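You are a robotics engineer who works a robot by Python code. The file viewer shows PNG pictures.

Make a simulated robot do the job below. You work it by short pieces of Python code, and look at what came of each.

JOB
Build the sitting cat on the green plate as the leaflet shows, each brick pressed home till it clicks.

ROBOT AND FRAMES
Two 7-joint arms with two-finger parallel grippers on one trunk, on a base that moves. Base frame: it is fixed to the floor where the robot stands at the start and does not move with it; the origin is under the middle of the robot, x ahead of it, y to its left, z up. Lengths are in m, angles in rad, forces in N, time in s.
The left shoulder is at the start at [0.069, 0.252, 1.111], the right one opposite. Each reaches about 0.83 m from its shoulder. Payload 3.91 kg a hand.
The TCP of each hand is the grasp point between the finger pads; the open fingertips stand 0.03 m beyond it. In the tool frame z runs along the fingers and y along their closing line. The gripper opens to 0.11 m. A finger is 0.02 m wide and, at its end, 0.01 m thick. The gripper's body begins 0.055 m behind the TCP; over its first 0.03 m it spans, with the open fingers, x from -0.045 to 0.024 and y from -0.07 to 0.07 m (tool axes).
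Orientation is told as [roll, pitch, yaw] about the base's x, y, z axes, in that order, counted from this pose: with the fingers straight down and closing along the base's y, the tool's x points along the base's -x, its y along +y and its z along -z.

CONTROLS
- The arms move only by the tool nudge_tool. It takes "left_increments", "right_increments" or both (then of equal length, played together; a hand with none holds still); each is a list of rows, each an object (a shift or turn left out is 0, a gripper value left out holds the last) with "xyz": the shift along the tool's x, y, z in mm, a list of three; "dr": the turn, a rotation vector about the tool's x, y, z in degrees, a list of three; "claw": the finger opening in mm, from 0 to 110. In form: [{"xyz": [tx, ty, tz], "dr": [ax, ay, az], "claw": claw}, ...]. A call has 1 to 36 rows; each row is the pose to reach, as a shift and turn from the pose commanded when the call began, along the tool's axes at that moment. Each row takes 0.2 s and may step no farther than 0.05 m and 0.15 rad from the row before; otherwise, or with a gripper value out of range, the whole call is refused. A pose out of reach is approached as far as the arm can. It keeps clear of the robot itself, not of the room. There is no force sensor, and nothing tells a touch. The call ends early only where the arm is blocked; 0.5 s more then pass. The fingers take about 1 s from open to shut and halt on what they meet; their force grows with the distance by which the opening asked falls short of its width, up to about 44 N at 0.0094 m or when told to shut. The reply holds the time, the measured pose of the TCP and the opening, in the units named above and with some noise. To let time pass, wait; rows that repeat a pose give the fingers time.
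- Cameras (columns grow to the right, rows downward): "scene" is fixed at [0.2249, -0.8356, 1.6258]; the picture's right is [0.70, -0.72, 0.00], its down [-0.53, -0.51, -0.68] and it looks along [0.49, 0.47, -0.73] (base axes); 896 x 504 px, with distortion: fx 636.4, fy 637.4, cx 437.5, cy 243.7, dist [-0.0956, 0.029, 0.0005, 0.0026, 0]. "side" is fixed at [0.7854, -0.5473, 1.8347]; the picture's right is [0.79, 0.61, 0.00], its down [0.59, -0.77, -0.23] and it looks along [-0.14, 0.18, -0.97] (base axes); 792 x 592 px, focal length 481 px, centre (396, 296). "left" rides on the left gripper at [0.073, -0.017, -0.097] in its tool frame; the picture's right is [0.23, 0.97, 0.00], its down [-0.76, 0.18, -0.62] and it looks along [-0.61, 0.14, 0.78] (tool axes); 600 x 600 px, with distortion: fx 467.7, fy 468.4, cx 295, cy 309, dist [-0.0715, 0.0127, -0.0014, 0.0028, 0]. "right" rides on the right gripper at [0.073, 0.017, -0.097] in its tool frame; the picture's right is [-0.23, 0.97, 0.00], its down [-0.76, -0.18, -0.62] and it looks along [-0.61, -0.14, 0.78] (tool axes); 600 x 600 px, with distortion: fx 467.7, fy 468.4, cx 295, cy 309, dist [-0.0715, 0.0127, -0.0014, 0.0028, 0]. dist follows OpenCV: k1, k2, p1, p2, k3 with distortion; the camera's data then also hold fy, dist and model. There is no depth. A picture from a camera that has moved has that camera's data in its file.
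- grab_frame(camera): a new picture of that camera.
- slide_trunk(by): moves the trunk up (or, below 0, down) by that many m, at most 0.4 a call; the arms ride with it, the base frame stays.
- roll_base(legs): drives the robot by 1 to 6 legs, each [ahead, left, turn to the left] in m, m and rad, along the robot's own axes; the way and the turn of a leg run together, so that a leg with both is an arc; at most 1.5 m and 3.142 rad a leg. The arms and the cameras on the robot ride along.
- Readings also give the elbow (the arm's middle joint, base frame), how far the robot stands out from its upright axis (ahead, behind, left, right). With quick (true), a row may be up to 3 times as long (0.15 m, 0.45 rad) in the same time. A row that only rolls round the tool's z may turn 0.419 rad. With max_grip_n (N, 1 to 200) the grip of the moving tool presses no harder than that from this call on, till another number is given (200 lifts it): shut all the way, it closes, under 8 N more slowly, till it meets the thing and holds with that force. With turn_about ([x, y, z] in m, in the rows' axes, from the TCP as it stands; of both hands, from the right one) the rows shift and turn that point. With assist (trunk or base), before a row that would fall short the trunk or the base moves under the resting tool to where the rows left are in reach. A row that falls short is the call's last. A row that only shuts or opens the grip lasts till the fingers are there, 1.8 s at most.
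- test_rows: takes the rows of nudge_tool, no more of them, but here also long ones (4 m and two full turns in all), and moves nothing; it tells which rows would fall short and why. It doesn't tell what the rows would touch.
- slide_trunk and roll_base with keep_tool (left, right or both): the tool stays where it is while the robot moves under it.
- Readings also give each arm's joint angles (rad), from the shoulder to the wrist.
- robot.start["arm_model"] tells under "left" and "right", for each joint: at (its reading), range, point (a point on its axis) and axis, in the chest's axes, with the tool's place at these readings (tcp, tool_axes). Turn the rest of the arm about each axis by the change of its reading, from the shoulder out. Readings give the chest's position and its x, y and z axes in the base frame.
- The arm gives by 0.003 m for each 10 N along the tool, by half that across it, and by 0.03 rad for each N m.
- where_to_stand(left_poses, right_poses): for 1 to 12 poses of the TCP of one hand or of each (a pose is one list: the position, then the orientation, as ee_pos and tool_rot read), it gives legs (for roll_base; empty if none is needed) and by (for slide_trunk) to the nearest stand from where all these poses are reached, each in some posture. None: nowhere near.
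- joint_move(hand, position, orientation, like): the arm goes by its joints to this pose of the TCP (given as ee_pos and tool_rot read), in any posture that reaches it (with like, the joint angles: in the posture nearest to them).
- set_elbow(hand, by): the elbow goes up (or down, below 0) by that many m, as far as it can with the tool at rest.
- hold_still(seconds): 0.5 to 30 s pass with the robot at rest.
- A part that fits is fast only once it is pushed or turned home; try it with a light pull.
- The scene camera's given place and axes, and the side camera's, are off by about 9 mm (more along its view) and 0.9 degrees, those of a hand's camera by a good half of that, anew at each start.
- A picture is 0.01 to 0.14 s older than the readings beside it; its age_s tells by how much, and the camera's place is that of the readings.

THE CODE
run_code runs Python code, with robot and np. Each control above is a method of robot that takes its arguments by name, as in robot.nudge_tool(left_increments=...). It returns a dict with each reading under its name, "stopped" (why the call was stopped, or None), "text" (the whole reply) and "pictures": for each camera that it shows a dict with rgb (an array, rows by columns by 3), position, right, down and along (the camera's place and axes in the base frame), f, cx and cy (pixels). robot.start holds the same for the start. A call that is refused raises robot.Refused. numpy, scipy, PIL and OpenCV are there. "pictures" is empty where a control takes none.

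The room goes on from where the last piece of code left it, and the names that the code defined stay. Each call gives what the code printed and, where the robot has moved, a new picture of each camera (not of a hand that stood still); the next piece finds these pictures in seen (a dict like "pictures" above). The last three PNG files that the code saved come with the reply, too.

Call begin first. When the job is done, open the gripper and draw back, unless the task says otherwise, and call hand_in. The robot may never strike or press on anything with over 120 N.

Request:
begin()

```text
The code runs in /workdir/runs/start0.
time_s: 0.0
left_ee_pos: [0.4312, -0.0356, 1.0771]
left_tool_rot: [0.0, 0.002, 0.001]
left_grip_width: 0.1101
left_joint angles: [2.217, 0.093, -1.258, 1.607, -1.412, 1.887, -1.58]
left_elbow: [0.3997, 0.2549, 1.1657]
right_ee_pos: [0.3809, -0.3819, 1.0593]
right_tool_rot: [0.0, -0.002, 0.0]
right_grip_width: 0.11
right_joint angles: [0.354, 2.009, 0.374, 2.131, 2.042, -1.503, 0.66]
right_elbow: [0.1192, -0.5497, 1.2569]
trunk travel left (down, up): [-0.375, 0.139]
robot x, y, heading: [0.0008, -0.0007, 0.001]
stands out: [0.485, 0.3, 0.319, 0.629]
chest position: [0.0506, 0.0002, 1.12]
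chest axes: [[0.8749, 0.0, -0.4843], [0.0, 1.0, 0.0], [0.4843, 0.0, 0.8749]]
at 0 s; pictures: scene, right, left, side
```

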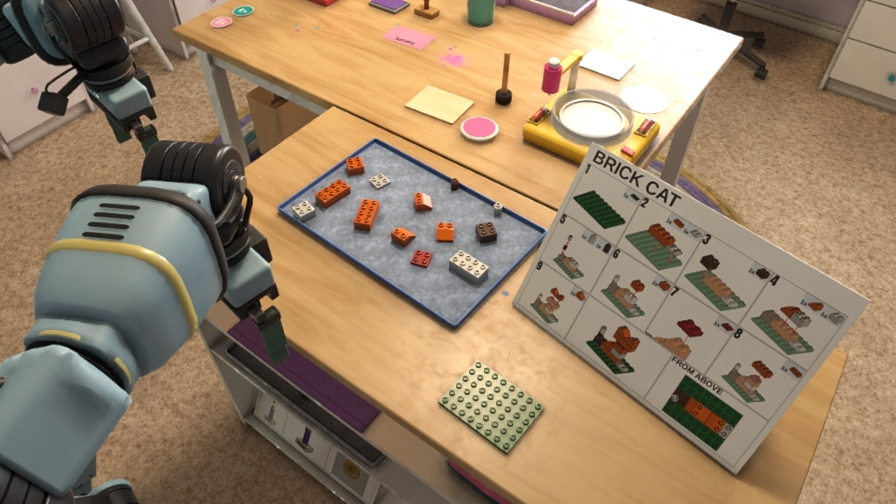

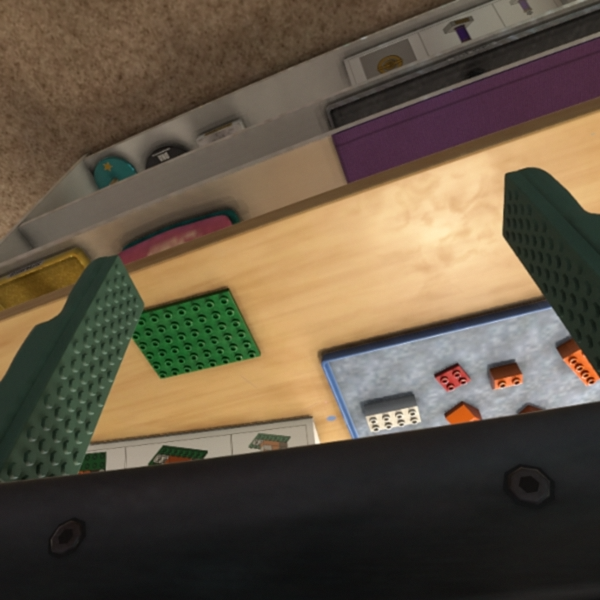

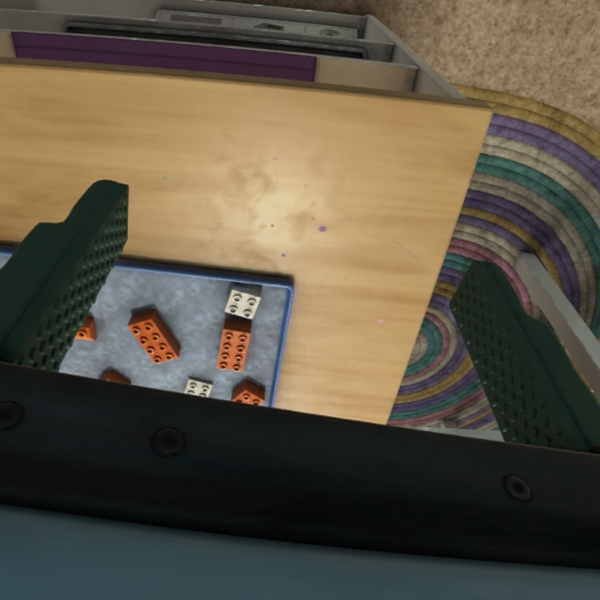

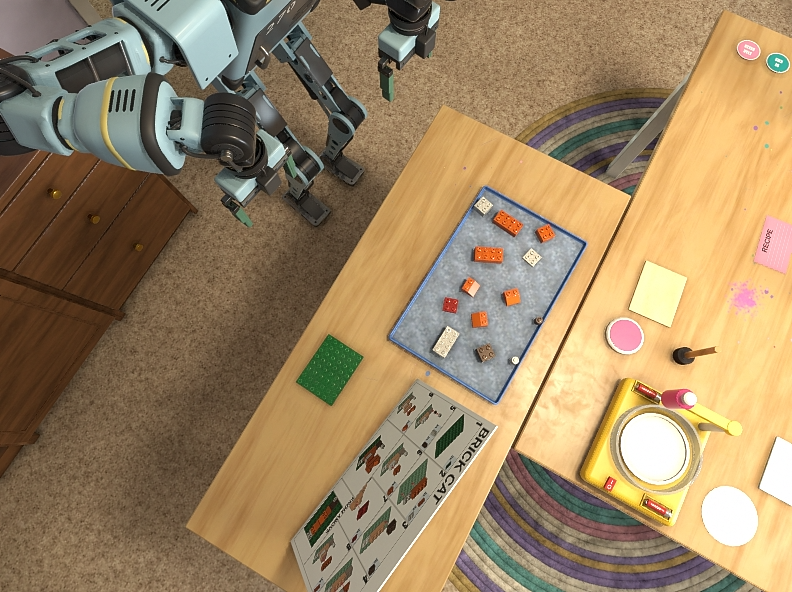

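```python
import cv2, json
from PIL import Image
s=robot.start
print(s.keys())
for k,v in s['pictures'].items():
    print(k,{a:(b if a!='rgb' else b.shape) for a,b in v.items()})
print(s['arm_model'])
print(s['text'])
def crop(rgb,box,sc,name):
    im=Image.fromarray(rgb).crop(box); im=im.resize((int(im.width*sc),int(im.height*sc)),Image.LANCZOS); im.save(name)
crop(s['pictures']['scene']['rgb'],(500,130,880,480),3.5,'a.png')
crop(s['pictures']['scene']['rgb'],(270,130,560,330),4,'b.png')
crop(s['pictures']['side']['rgb'],(280,170,600,592),3,'c.png')
```

```text
dict_keys(['stopped', 'text', 'time_s', 'left_ee_pos', 'left_tool_rot', 'left_grip_width', 'left_joint angles', 'left_elbow', 'right_ee_pos', 'right_tool_rot', 'right_grip_width', 'right_joint angles', 'right_elbow', 'trunk travel left (down, up)', 'robot x, y, heading', 'stands out', 'chest position', 'chest axes', 'pictures', 'arm_model'])
scene {'position': array([ 0.2249, -0.8356,  1.6258]), 'right': array([ 0.6975, -0.7166,  0.    ]), 'down': array([-0.5257, -0.5117, -0.6796]), 'along': array([ 0.487 ,  0.474 , -0.7336]), 'f': 636.4, 'cx': 437.5, 'cy': 243.7, 'fy': 637.4, 'dist': array([-0.0956,  0.029 ,  0.0005,  0.0026,  0.    ]), 'model': 'radial', 'age_s': 0.102, 'rgb': (504, 896, 3)}
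right {'position': array([ 0.306 , -0.3619,  1.1566]), 'right': array([0.2262, 0.974 , 0.    ]), 'down': array([ 0.7618, -0.1769,  0.6232]), 'along': array([ 0.607 , -0.141 , -0.7821]), 'f': 467.7, 'cx': 295.0, 'cy': 309.0, 'fy': 468.4, 'dist': array([-0.0715,  0.0127, -0.0014,  0.0028,  0.    ]), 'model': 'radial', 'age_s': 0.101, 'rgb': (600, 600, 3)}
left {'position': array([ 0.3571, -0.0524,  1.1734]), 'right': array([-2.281e-01,  9.736e-01, -6.000e-04]), 'down': array([0.7614, 0.1788, 0.6231]), 'along': array([ 0.6068,  0.1418, -0.7821]), 'f': 467.7, 'cx': 295.0, 'cy': 309.0, 'fy': 468.4, 'dist': array([-0.0715,  0.0127, -0.0014,  0.0028,  0.    ]), 'model': 'radial', 'age_s': 0.115, 'rgb': (600, 600, 3)}
side {'position': array([ 0.7854, -0.5473,  1.8347]), 'right': array([0.7927, 0.6096, 0.    ]), 'down': array([ 0.5935, -0.7718, -0.2283]), 'along': array([-0.1391,  0.181 , -0.9736]), 'f': 480.7, 'cx': 396.0, 'cy': 296.0, 'age_s': 0.122, 'rgb': (592, 792, 3)}
{'left': {'at': [2.21674, 0.0925, -1.25821, 1.6071, -1.41162, 1.8867, -1.57882], 'range': [[-1.15192, 2.96706], [-0.40143, 2.56563], [-2.56563, 2.56563], [0.03491, 2.51327], [-2.86234, 2.86234], [-2.00713, 2.00713], [-3.00197, 3.00197]], 'point': [[0.02, 0.182, 0.0], [0.02, 0.252, 0.0], [0.0994, 0.2612, 0.0598], [0.2812, 0.2543, 0.2084], [0.2908, 0.1627, 0.2539], [0.2607, -0.0358, 0.3117], [0.2874, -0.0359, 0.2635]], 'axis': [[0.0, -1.0, 0.0], [-0.6019, 0.0, 0.7986], [-0.7951, -0.0924, -0.5993], [0.5954, -0.3062, -0.7428], [0.1437, 0.9502, -0.2765], [0.8748, 0.0087, 0.4844], [-0.4844, 0.0009, 0.8749]], 'slides': [False, False, False, False, False, False, False], 'tcp': [0.3528, -0.036, 0.1454], 'tool_axes': [[-0.8749, -0.0006, -0.4844], [-0.0001, 1.0, -0.001], [0.4844, -0.0009, -0.8749]]}, 'right': {'at': [0.35343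, 2.00887, 0.37263, 2.1314, 2.04169, -1.50343, 0.66043], 'range': [[-1.15192, 2.96706], [-0.40143, 2.56563], [-2.56563, 2.56563], [0.03491, 2.51327], [-2.86234, 2.86234], [-2.00713, 2.00713], [-3.00197, 3.00197]], 'point': [[0.02, -0.182, 0.0], [0.02, -0.252, 0.0], [0.0053, -0.3424, 0.0397], [-0.0061, -0.5487, 0.1514], [0.0732, -0.5091, 0.2034], [0.2239, -0.3812, 0.2709], [0.2506, -0.3812, 0.2228]], 'axis': [[0.0, -1.0, 0.0], [-0.9382, 0.0, -0.3461], [-0.1468, -0.9055, 0.398], [-0.6335, 0.3951, 0.6652], [0.7215, 0.6123, 0.3233], [0.5366, -0.7895, 0.2979], [0.4853, -0.0001, -0.8744]], 'slides': [False, False, False, False, False, False, False], 'tcp': [0.3161, -0.3812, 0.1048], 'tool_axes': [[-0.8744, -0.0004, -0.4853], [-0.0003, 1.0, -0.0003], [0.4853, -0.0001, -0.8744]]}}
time_s: 0.0
left_ee_pos: [0.4312, -0.0356, 1.0771]
left_tool_rot: [0.0, 0.002, 0.001]
left_grip_width: 0.1101
left_joint angles: [2.217, 0.093, -1.258, 1.607, -1.412, 1.887, -1.58]
left_elbow: [0.3997, 0.2549, 1.1657]
right_ee_pos: [0.3809, -0.3819, 1.0593]
right_tool_rot: [0.0, -0.002, 0.0]
right_grip_width: 0.11
right_joint angles: [0.354, 2.009, 0.374, 2.131, 2.042, -1.503, 0.66]
right_elbow: [0.1192, -0.5497, 1.2569]
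trunk travel left (down, up): [-0.375, 0.139]
robot x, y, heading: [0.0008, -0.0007, 0.001]
stands out: [0.485, 0.3, 0.319, 0.629]
chest position: [0.0506, 0.0002, 1.12]
chest axes: [[0.8749, 0.0, -0.4843], [0.0, 1.0, 0.0], [0.4843, 0.0, 0.8749]]
at 0 s; pictures: a.png, b.png, c.png
```

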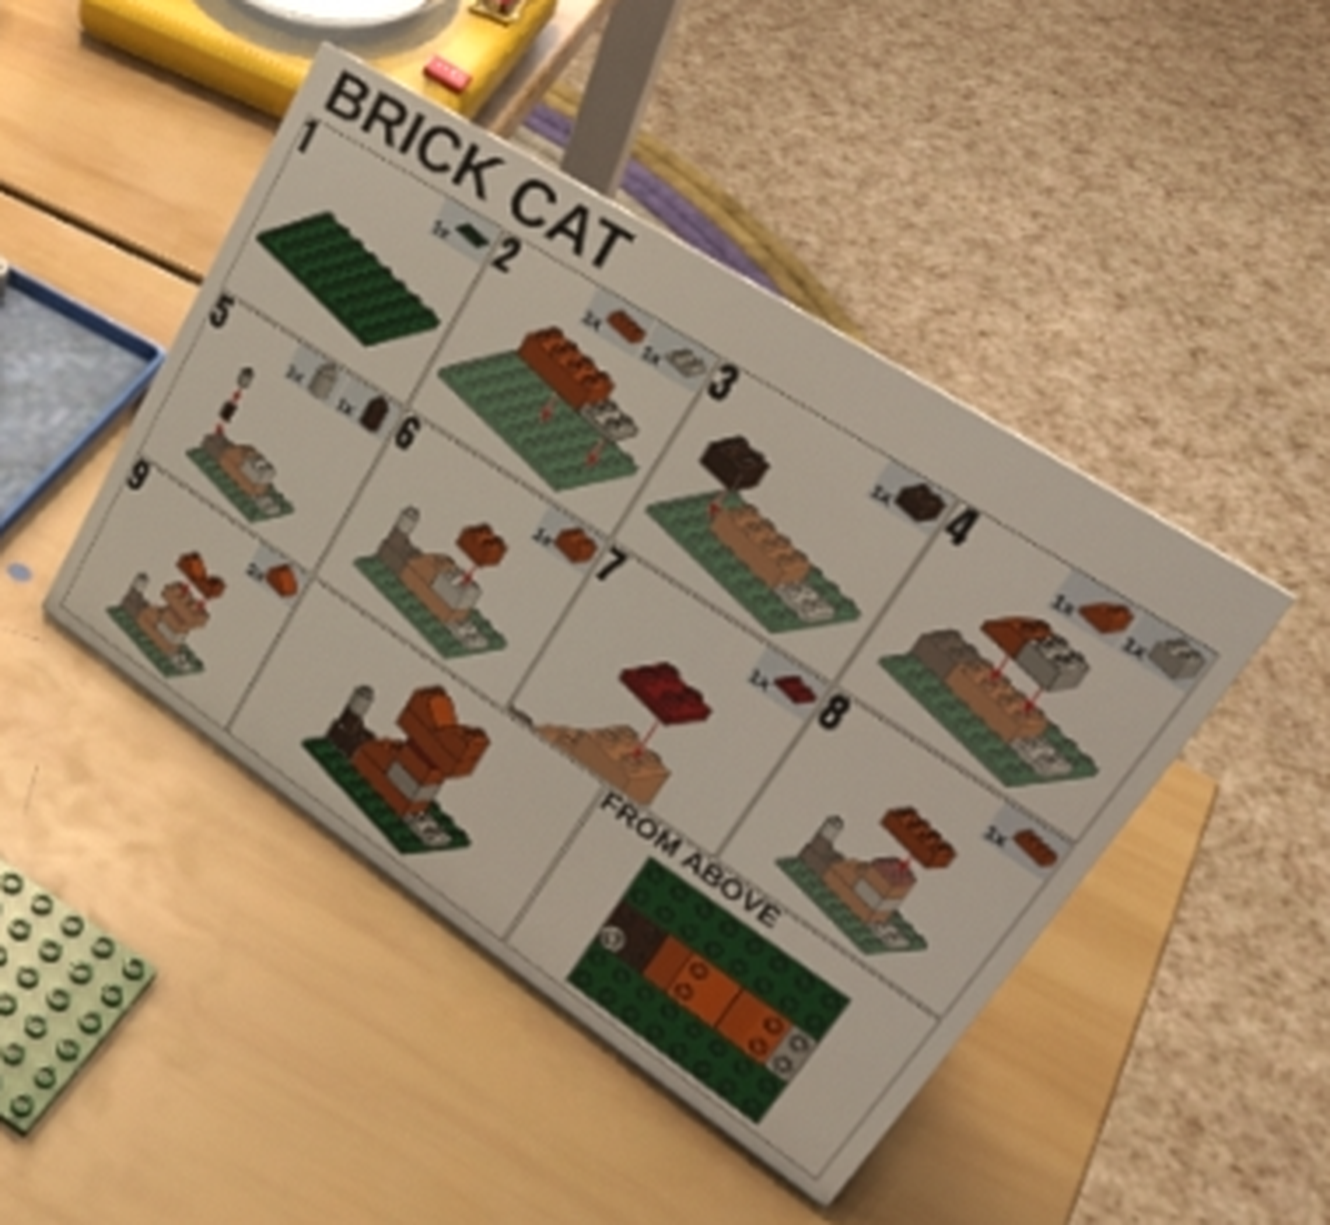

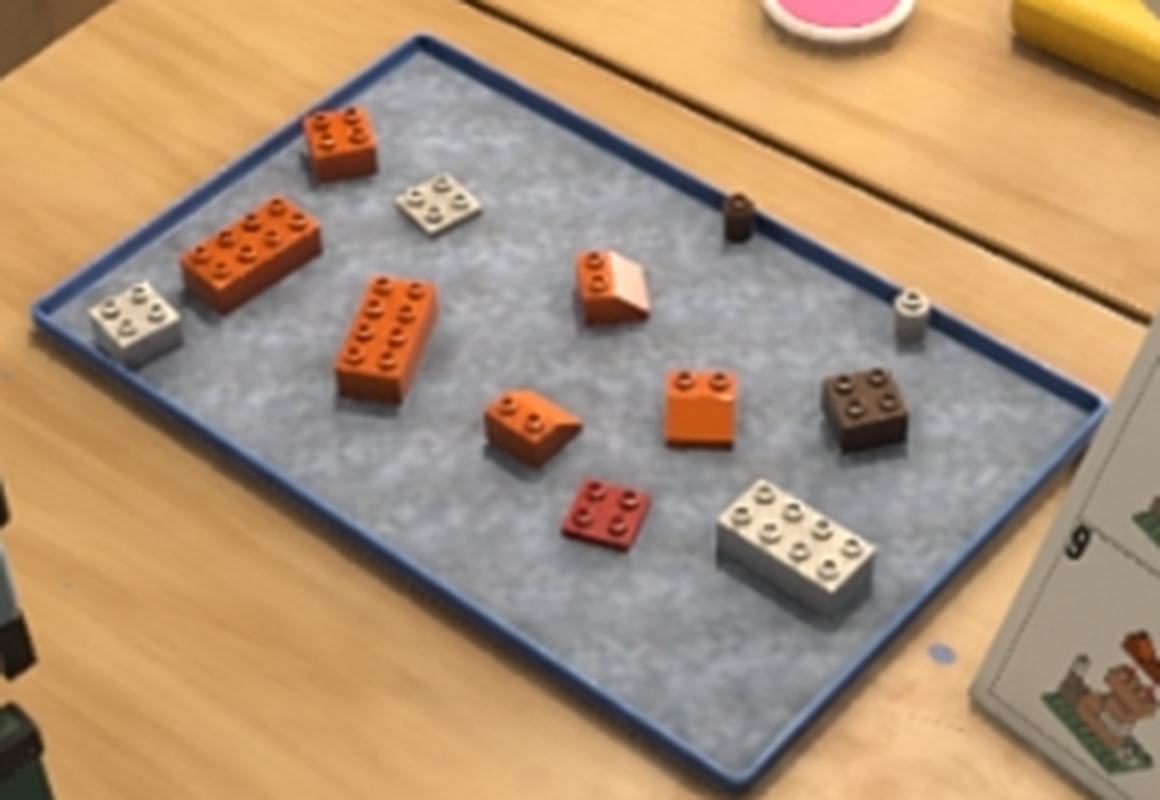

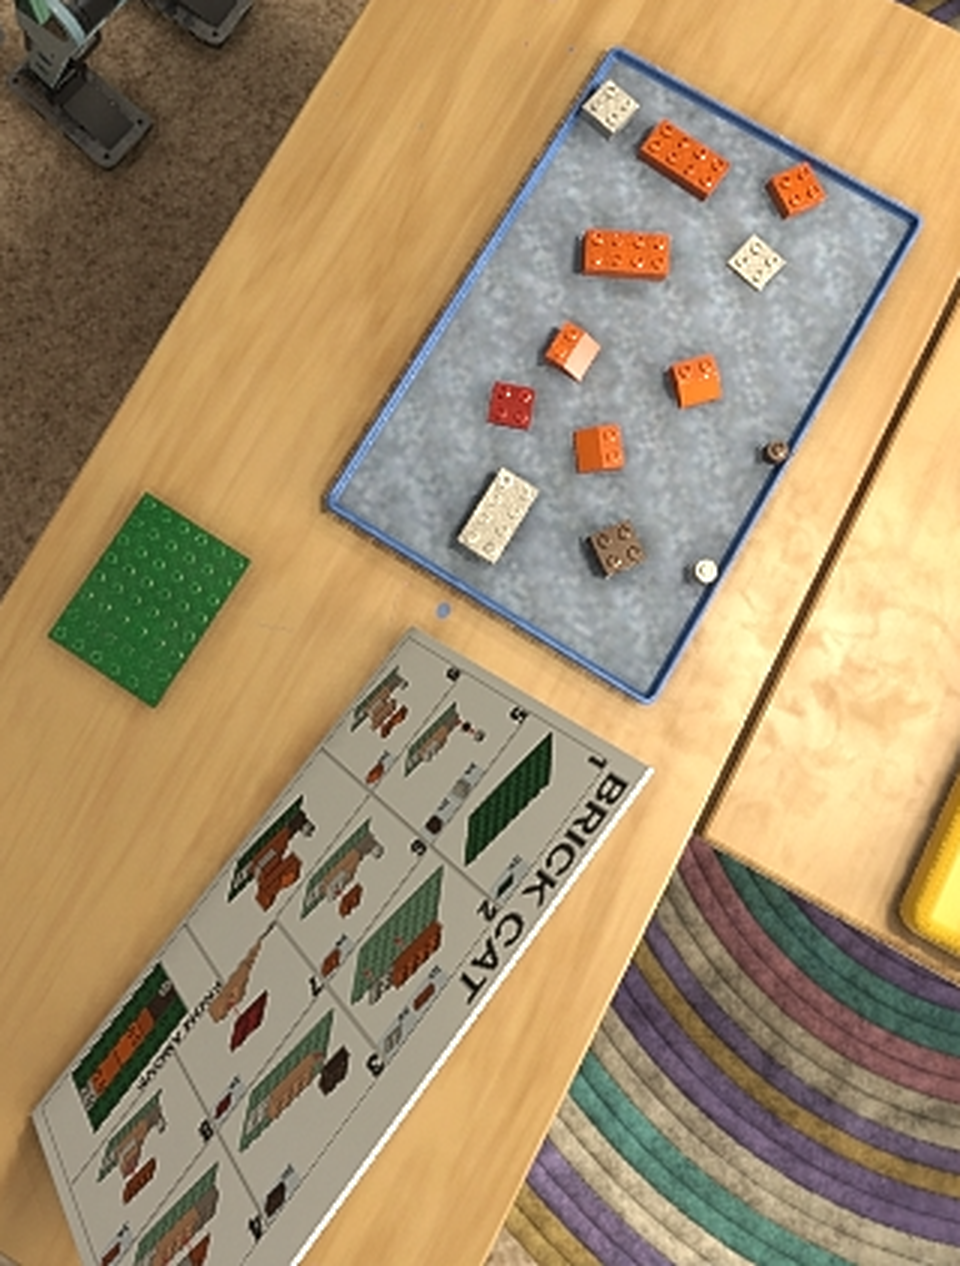

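```python
from scipy.spatial.transform import Rotation as Rot
from scipy.optimize import least_squares
np.set_printoptions(precision=4,suppress=True,linewidth=160)
def Kd(c):
    K=np.array([[c['f'],0,c['cx']],[0,c.get('fy',c['f']),c['cy']],[0,0,1.]])
    d=np.array(c.get('dist',np.zeros(5)),float)
    return K,d
def Rc(c):
    R=np.stack([c['right'],c['down'],c['along']],1).astype(float)
    u,_,vt=np.linalg.svd(R); return u@vt
def ray(c,px):
    K,d=Kd(c)
    p=cv2.undistortPointsIter(np.array(px,float).reshape(-1,1,2),K,d,None,None,(3,50,1e-9)).reshape(-1,2)
    v=np.c_[p,np.ones(len(p))]@Rc(c).T
    return v/np.linalg.norm(v,axis=1,keepdims=True)
def onz(c,px,z):
    v=ray(c,px); o=np.array(c['position']); t=(z-o[2])/v[:,2]
    return o+v*t[:,None]
def proj(c,P):
    K,d=Kd(c); P=np.array(P,float).reshape(-1,3)
    Q=(P-np.array(c['position']))@Rc(c)
    return cv2.projectPoints(Q,np.zeros(3),np.zeros(3),K,d)[0].reshape(-1,2)
def tri(obs):
    A=np.zeros((3,3));b=np.zeros(3)
    for c,px in obs:
        v=ray(c,px)[0];M=np.eye(3)-np.outer(v,v);A+=M;b+=M@np.array(c['position'])
    P=np.linalg.solve(A,b)
    return P,[np.round(np.linalg.norm(proj(c,P)[0]-px),1) for c,px in obs]
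P0=robot.start['pictures']; sc=P0['scene']; sd=P0['side']
pts={'plate a':((478,361),(329,334)),'plate b':((544,407),None),}
print('plate', tri([(sc,(478,361)),(sd,(363,357))]), tri([(sc,(439,403)),(sd,(329,334))]), tri([(sc,(506,453)),(sd,(296,381))]),tri([(sc,(544,407)),(sd,(331,405))]))
print('tray', tri([(sc,(279,209)),(sd,(485,186))]), tri([(sc,(375,139)),(sd,(586,243))]), tri([(sc,(454,327)),(sd,(389,338))]),tri([(sc,(547,231)),(sd,(497,403))]))
print('leaf', tri([(sc,(513,305)),(sd,(417,380))]), tri([(sc,(592,143)),(sd,(497,427))]), tri([(sc,(738,473)),(sd,(291,542))]))
print('white 2x4', tri([(sc,(469,263)),(sd,(446,342))]),tri([(P0['right'],(393,417)),(sd,(446,342))]),tri([(P0['right'],(393,417)),(sc,(469,263))]))
print('table corner',tri([(sc,(333,107)),(sd,(630,197))]),tri([(P0['left'],(493,108)),(sd,(444,106))]))
```

```text
plate (array([ 0.6592, -0.5028,  0.7677]), [np.float64(0.5), np.float64(0.4)]) (array([ 0.5656, -0.5084,  0.7625]), [np.float64(0.8), np.float64(0.5)]) (array([ 0.5745, -0.6331,  0.7637]), [np.float64(0.9), np.float64(0.6)]) (array([ 0.6687, -0.6266,  0.7656]), [np.float64(0.3), np.float64(0.2)])
tray (array([ 0.6385, -0.0087,  0.7809]), [np.float64(0.3), np.float64(0.2)]) (array([0.9054, 0.0123, 0.7882]), [np.float64(0.0), np.float64(0.0)]) (array([ 0.6788, -0.4338,  0.7715]), [np.float64(1.1), np.float64(0.8)]) (array([ 0.9513, -0.4082,  0.7777]), [np.float64(1.5), np.float64(1.3)])
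leaf (array([ 0.7844, -0.4701,  0.7651]), [np.float64(0.3), np.float64(0.2)]) (array([ 0.9332, -0.4711,  1.0276]), [np.float64(0.5), np.float64(0.5)]) (array([ 0.7774, -0.8899,  0.762 ]), [np.float64(0.9), np.float64(0.6)])
white 2x4 (array([ 0.7852, -0.3678,  0.7905]), [np.float64(0.4), np.float64(0.3)]) (array([ 0.7865, -0.3579,  0.7859]), [np.float64(7.8), np.float64(4.4)]) (array([ 0.803 , -0.351 ,  0.7705]), [np.float64(4.1), np.float64(2.8)])
table corner (array([0.927 , 0.1807, 0.777 ]), [np.float64(0.5), np.float64(0.5)]) (array([0.4246, 0.1335, 0.7495]), [np.float64(9.1), np.float64(3.3)])
at 0 s; pictures: none, as the robot has not moved
```

```python
print(onz(sd,[(444,106),(187,526),(630,197)],0.76))
print('feet',onz(sd,[(330,210),(316,226),(363,170),(352,185)],0.03))
B={'w22':((304,208),(483,205)),'o24a':((333,191),(508,223)),'o22':((355,163),(545,233)),'wp':((379,181),(532,257)),'o24b':((367,212),(488,254)),'s1':((402,234),(470,287)),'s2':((423,200),(512,297)),'s3':((445,230),(480,319)),'red':((421,258),(450,305)),'w24':((469,263),(446,342)),'br22':((486,229),(486,352)),'br1':((454,181),(539,320)),'w1':((497,206),(515,360))}
for k,(a,b) in B.items(): print(k,tri([(sc,a),(sd,b)]))
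poses=[[0.617,-0.568,0.79,0,0,0],[0.617,-0.568,0.79,0,0,1.57],[0.617,-0.568,0.95,0,0,0],[0.92,-0.3,0.79,0,0,0],[0.92,-0.22,0.79,0,0,0],[0.67,-0.03,0.79,0,0,0],[0.82,-0.03,0.79,0,0,0],[0.82,-0.03,0.9,0,0,0]]
r=robot.where_to_stand(right_poses=poses); print(r['text'])
```

```text
[[ 0.427   0.1181  0.76  ]
 [ 0.5871 -0.9972  0.76  ]
 [ 0.9298  0.1912  0.76  ]]
feet [[ 0.1002 -0.0919  0.03  ]
 [ 0.0993 -0.179   0.03  ]
 [ 0.0959  0.127   0.03  ]
 [ 0.102   0.0473  0.03  ]]
w22 (array([ 0.6645, -0.0593,  0.7991]), [np.float64(0.7), np.float64(0.5)])
o24a (array([ 0.7352, -0.0584,  0.7949]), [np.float64(0.8), np.float64(0.6)])
o22 (array([ 0.8164, -0.0294,  0.7994]), [np.float64(0.6), np.float64(0.5)])
wp (array([ 0.826 , -0.0882,  0.7816]), [np.float64(0.2), np.float64(0.2)])
o24b (array([ 0.7423, -0.1489,  0.7953]), [np.float64(0.3), np.float64(0.2)])
s1 (array([ 0.7539, -0.2332,  0.788 ]), [np.float64(1.1), np.float64(0.9)])
s2 (array([ 0.8424, -0.1965,  0.7896]), [np.float64(0.3), np.float64(0.2)])
s3 (array([ 0.8148, -0.2808,  0.7885]), [np.float64(0.1), np.float64(0.1)])
red (array([ 0.7427, -0.2923,  0.7783]), [np.float64(0.7), np.float64(0.5)])
w24 (array([ 0.7852, -0.3678,  0.7905]), [np.float64(0.4), np.float64(0.3)])
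br22 (array([ 0.8675, -0.3334,  0.7903]), [np.float64(0.2), np.float64(0.2)])
br1 (array([ 0.9187, -0.2055,  0.7952]), [np.float64(0.0), np.float64(0.0)])
w1 (array([ 0.9269, -0.3093,  0.7913]), [np.float64(0.1), np.float64(0.0)])
legs: [[0.15, -0.15, 0.0], [0.0, 0.0, 1.047]]
by: -0.1
at 0 s; pictures: scene, side
```

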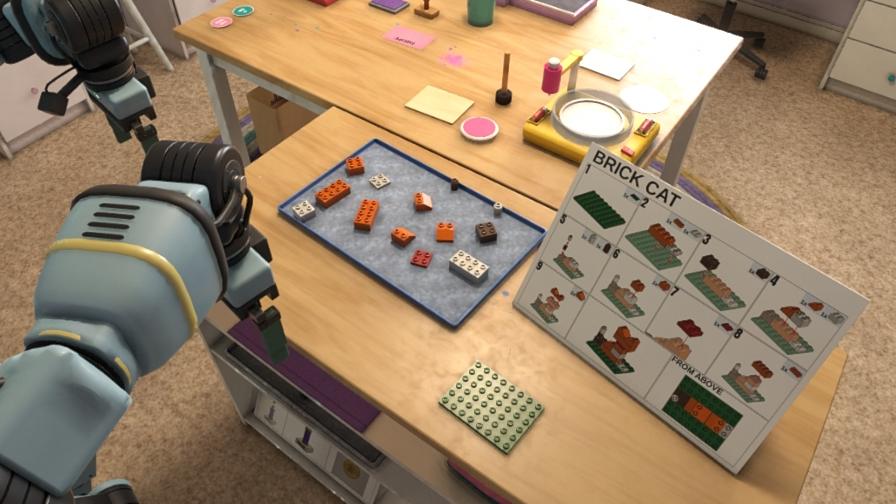

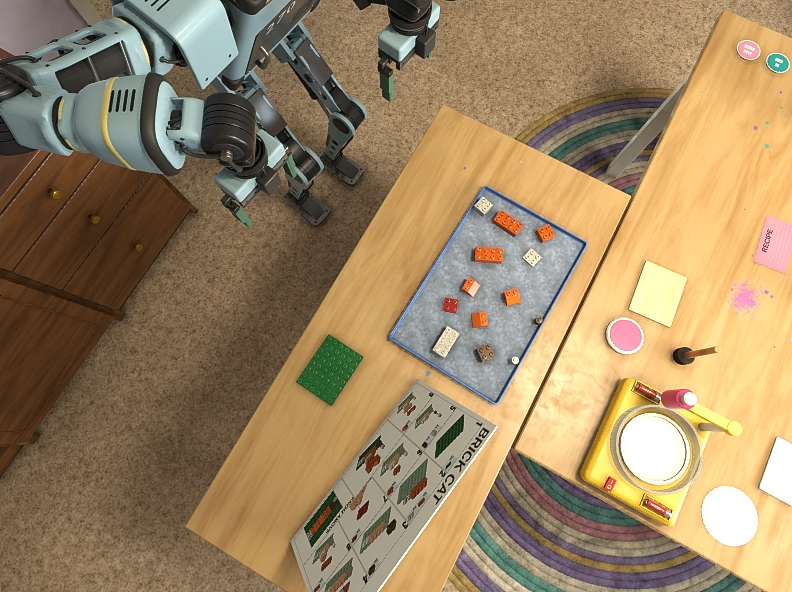

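```python
r=robot.roll_base(legs=[[0.19,-0.17,0],[0,0,0.14]]); print(r['text'])
```

```text
time_s: 3.0
left_ee_pos: [0.6208, -0.1473, 1.076]
left_tool_rot: [0.0, 0.0, 0.14]
left_grip_width: 0.1101
left_joint angles: [2.217, 0.093, -1.258, 1.607, -1.412, 1.887, -1.58]
left_elbow: [0.5511, 0.1356, 1.1643]
right_ee_pos: [0.6176, -0.496, 1.0586]
right_tool_rot: [0.0, 0.0, 0.138]
right_grip_width: 0.11
right_joint angles: [0.353, 2.009, 0.372, 2.131, 2.042, -1.503, 0.66]
right_elbow: [0.3836, -0.6963, 1.2551]
trunk travel left (down, up): [-0.375, 0.139]
robot x, y, heading: [0.1867, -0.1698, 0.139]
stands out: [0.485, 0.299, 0.319, 0.629]
chest position: [0.2408, -0.1637, 1.1201]
chest axes: [[0.8666, 0.12, -0.4844], [-0.1372, 0.9905, -0.0001], [0.4798, 0.0665, 0.8748]]
at 3 s; pictures: scene, right, left, side
```

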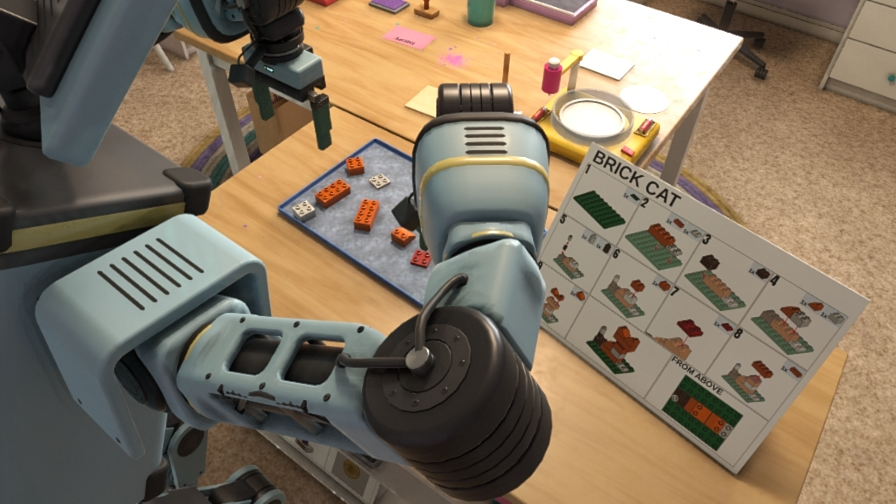

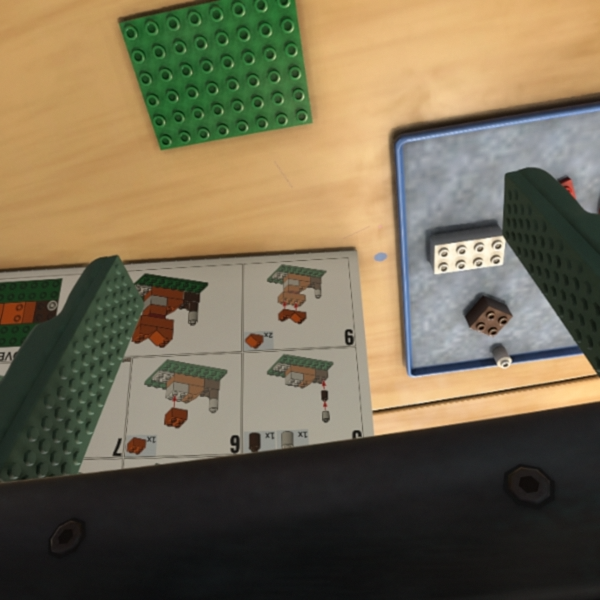

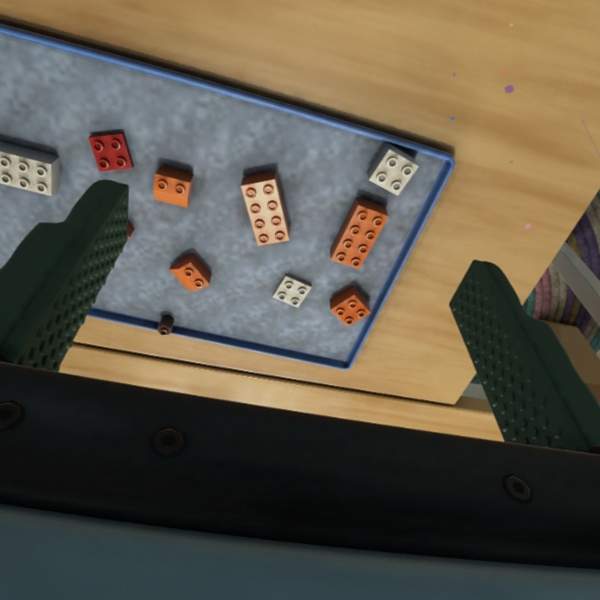

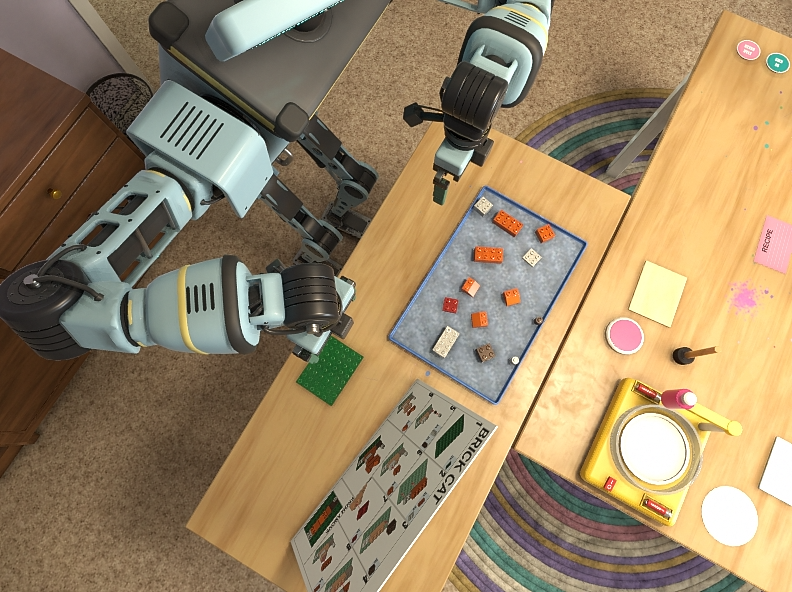

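```python
R0=np.diag([-1.,1,-1])
def Rof(rpy): return Rot.from_euler('xyz',rpy).as_matrix()@R0
def rpyof(R): return Rot.from_matrix(R@R0).as_euler('xyz')
last=r
CMD={}
def meas(h,r=None):
    r=r or last
    return np.array(r[h+'_ee_pos'],float),Rof(r[h+'_tool_rot'])
def sync(h): CMD[h]=meas(h)
sync('left');sync('right')
def mkrows(h,wps,step=0.04,astep=0.12,claw=None,hold=0):
    p0,Ra=CMD[h]; rows=[]; pp,Rp=p0,Ra
    for p,R in wps:
        p=np.array(p,float); rv=Rot.from_matrix(Rp.T@R).as_rotvec()
        n=max(1,int(np.ceil(max(np.linalg.norm(p-pp)/step,np.linalg.norm(rv)/astep))))
        for i in range(1,n+1):
            q=pp+(p-pp)*i/n; Q=Rp@Rot.from_rotvec(rv*i/n).as_matrix()
            row={'xyz':(Ra.T@(q-p0)*1000).tolist(),'dr':np.degrees(Rot.from_matrix(Ra.T@Q).as_rotvec()).tolist()}
            if claw is not None: row['claw']=claw
            rows.append(row)
        pp,Rp=p,R
    rows+= [dict(rows[-1]) for _ in range(hold)]
    return rows
def go(h,p=None,R=None,step=0.04,astep=0.12,claw=None,hold=0,wps=None,quiet=False,**kw):
    global last
    if wps is None:
        p=CMD[h][0] if p is None else np.array(p,float); R=CMD[h][1] if R is None else R
        if np.shape(R)==(3,): R=Rof(R)
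        wps=[(p,R)]
    rows=mkrows(h,wps,step,astep,claw,hold)
    assert len(rows)<=36,len(rows)
    last=robot.nudge_tool(**{h+'_increments':rows},**kw)
    CMD[h]=(np.array(wps[-1][0],float),wps[-1][1])
    pm,Rm=meas(h)
    e=(pm-CMD[h][0])*1000; ea=np.degrees(Rot.from_matrix(Rm@CMD[h][1].T).as_rotvec())
    if last['stopped']: print('STOPPED',last['stopped']); sync(h)
    if not quiet: print(h,'t',last['time_s'],'pos',pm,'rpy',last[h+'_tool_rot'],'w',last[h+'_grip_width'],'err mm',e.round(1),'deg',ea.round(2))
    return last
def test(h,wps):
    p0,Ra=CMD[h]; rows=[]
    for p,R in wps:
        if np.shape(R)==(3,): R=Rof(R)
        rows.append({'xyz':(Ra.T@(np.array(p)-p0)*1000).tolist(),'dr':np.degrees(Rot.from_matrix(Ra.T@R).as_rotvec()).tolist()})
    t=robot.test_rows(**{h+'_increments':rows}); return t['text']
for k in ['left','right']:
    c=last['pictures'][k]; p,R=meas(k); print(k,R.T@(c['position']-p), (R.T@Rc(c)).T)
print(test('right',[((0.66,-0.60,1.0),(0,-0.55,0.1))]))
print(test('right',[((0.66,-0.75,1.0),(0,-0.55,0.1))]))
```

```text
Traceback (most recent call last):
  File "code5", line 47, in <module>
    c=last['pictures'][k]; p,R=meas(k); print(k,R.T@(c['position']-p), (R.T@Rc(c)).T)
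      ~~~~~~~~~~~~~~~~^^^
KeyError: 'left'
at 3 s; pictures: none, as the robot has not moved
```

```python
print(last['pictures'].keys(), seen.keys())
for k in ['left','right']:
    c=seen[k]; p,R=meas(k); print(k,R.T@(c['position']-p), (R.T@Rc(c)).T)
print(test('right',[((0.66,-0.60,1.0),(0,-0.55,0.1))]))
print(test('right',[((0.66,-0.75,1.0),(0,-0.55,0.1))]))
g=robot.grab_frame(camera='right'); print(g.keys(), g['text'])
```

```text
dict_keys([]) dict_keys(['scene', 'right', 'left', 'side'])
left [ 0.0723 -0.0174 -0.0975] [[ 0.2251  0.9743  0.0008]
 [-0.7624  0.1767 -0.6225]
 [-0.6067  0.1395  0.7826]]
right [ 0.073   0.0176 -0.0966] [[-0.2273  0.9738  0.0004]
 [-0.761  -0.1774 -0.624 ]
 [-0.6076 -0.1422  0.7814]]
every row is in reach
every row is in reach
dict_keys(['stopped', 'text', 'taken', 'pictures']) taken
at 3 s; pictures: scene, side
```

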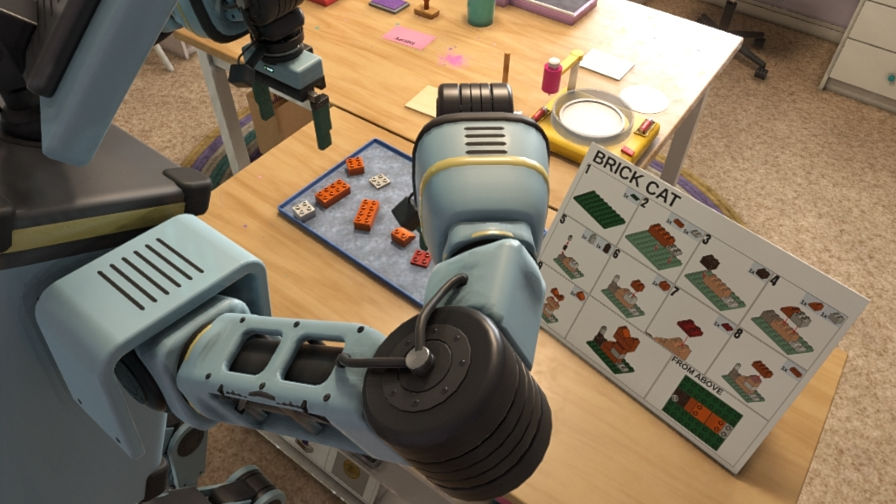

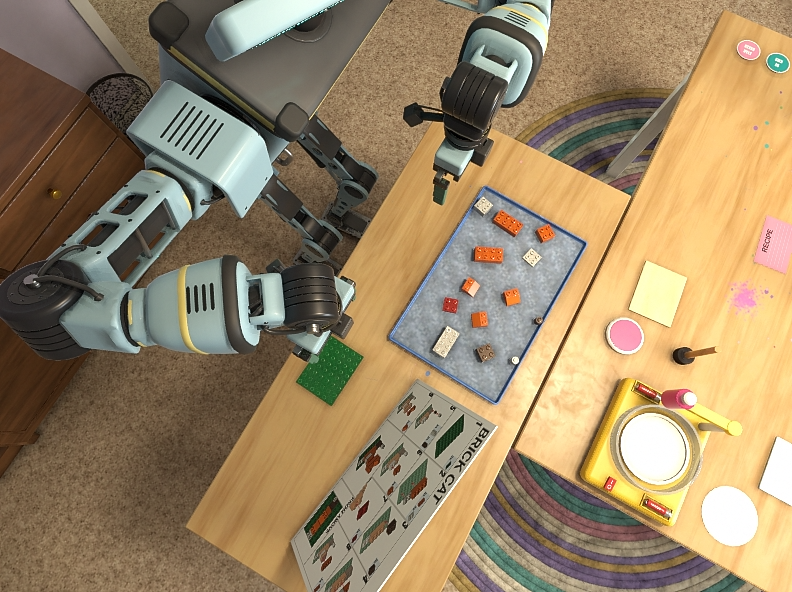

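```python
r=go('right',(0.72,-0.58,0.98),(0,-0.55,0.1),hold=2)
print(r['pictures'].keys())
def snap(cam):
    return robot.grab_frame(camera=cam)['pictures'][cam]
def rect(c,O,U,V,w,h,res):
    # O origin (top-left), U right, V down, res m/px
    u,v=np.meshgrid(np.arange(int(w/res))*res,np.arange(int(h/res))*res)
    P=np.array(O)+u[...,None]*np.array(U)+v[...,None]*np.array(V)
    Q=(P-np.array(c['position']))@Rc(c)
    K,d=Kd(c); x=Q[...,0]/Q[...,2]; y=Q[...,1]/Q[...,2]; r2=x*x+y*y
    k=1+d[0]*r2+d[1]*r2*r2
    xd=x*k+2*d[2]*x*y+d[3]*(r2+2*x*x); yd=y*k+d[2]*(r2+2*y*y)+2*d[3]*x*y
    return cv2.remap(c['rgb'],(K[0,0]*xd+K[0,2]).astype('f4'),(K[1,1]*yd+K[1,2]).astype('f4'),cv2.INTER_CUBIC)
def save(a,n): Image.fromarray(a).save(n)
LO=np.array([0.933,-0.471,1.028]);LU=np.array([-0.0167,-1,0]);LV=np.array([-0.496,0.008,-0.868])
c=snap('right'); save(rect(c,LO,LU,LV,0.42,0.31,0.0003),'a.png')
```

```text
right t 4.8 pos [ 0.7195 -0.5786  0.9799] rpy [0.002, -0.552, 0.103] w 0.11 err mm [-0.5  1.4 -0.1] deg [ 0.11 -0.1   0.23]
dict_keys([])
at 5 s; pictures: scene, right, side, a.png
```

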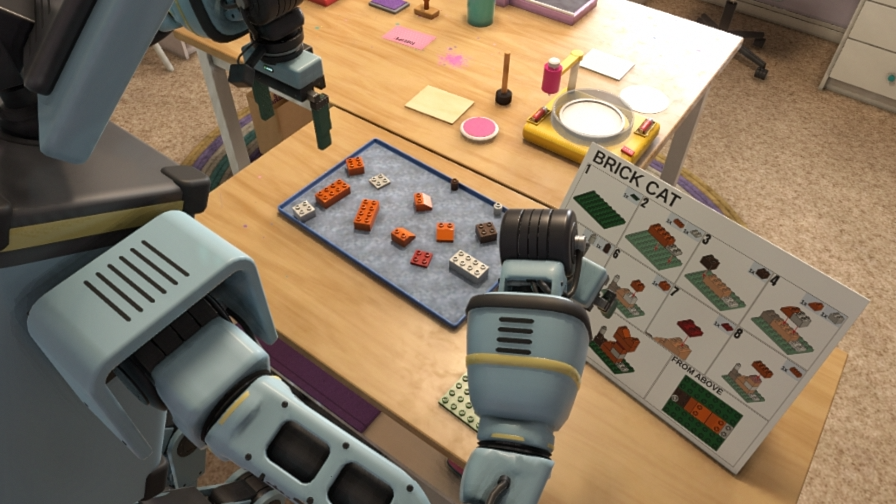

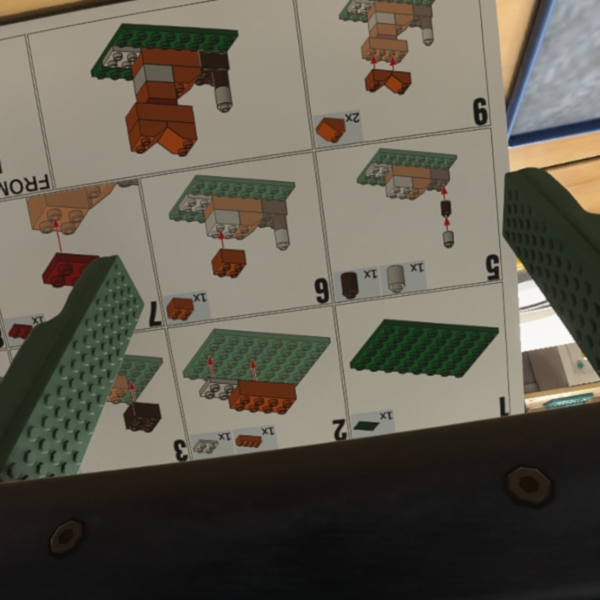

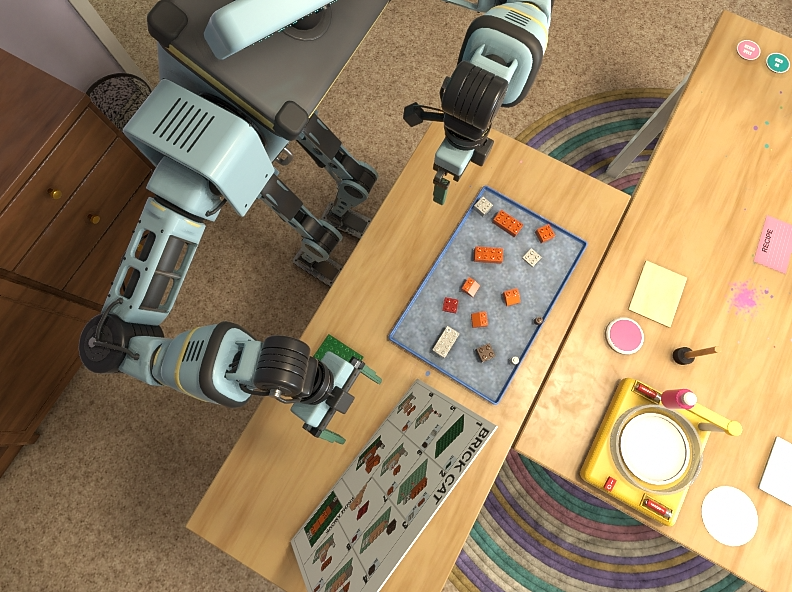

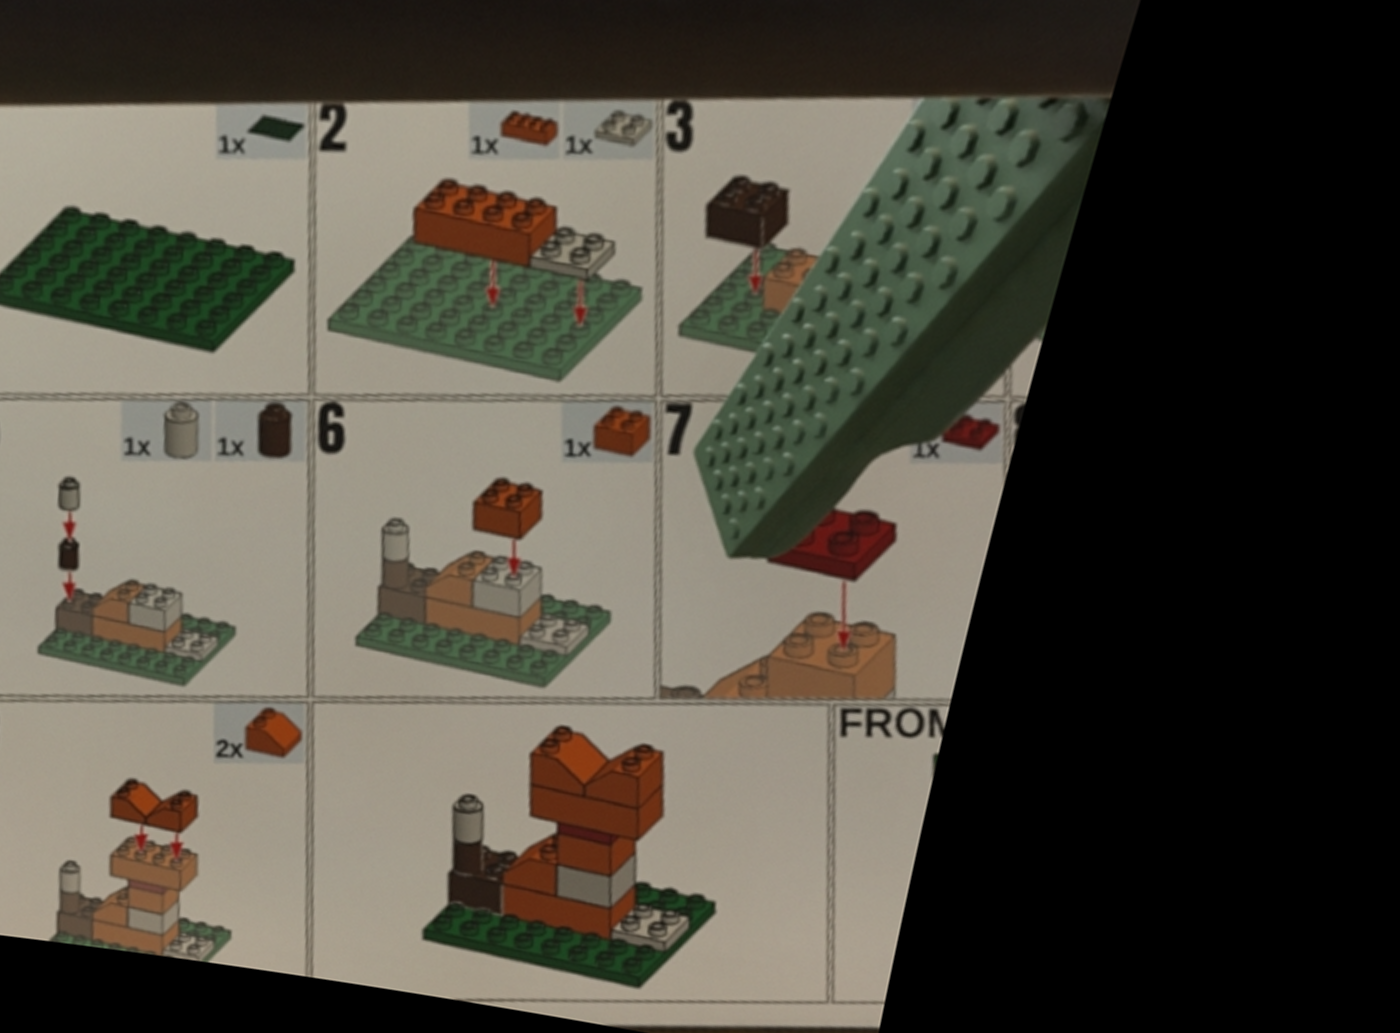

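```python
LEAF=[c]
r=go('right',(0.72,-0.76,0.985),(0,-0.55,0.1),hold=2)
c=snap('right'); LEAF.append(c); save(rect(c,LO+LU*0.17,LU,LV,0.26,0.31,0.00028),'a.png')
r=go('right',(0.71,-0.77,0.90),(0,-0.55,0.1),hold=2)
c=snap('right'); LEAF.append(c); save(rect(c,LO+LU*0.2+LV*0.11,LU,LV,0.23,0.2,0.0002),'b.png')
```

```text
right t 6.4 pos [ 0.72   -0.7588  0.984 ] rpy [0.002, -0.552, 0.103] w 0.11 err mm [ 0.   1.2 -1. ] deg [ 0.11 -0.1   0.23]
right t 7.7 pos [ 0.7116 -0.7701  0.9002] rpy [0.002, -0.552, 0.103] w 0.11 err mm [ 1.6 -0.1  0.2] deg [ 0.11 -0.1   0.23]
at 8 s; pictures: scene, right, side, a.png, b.png
```

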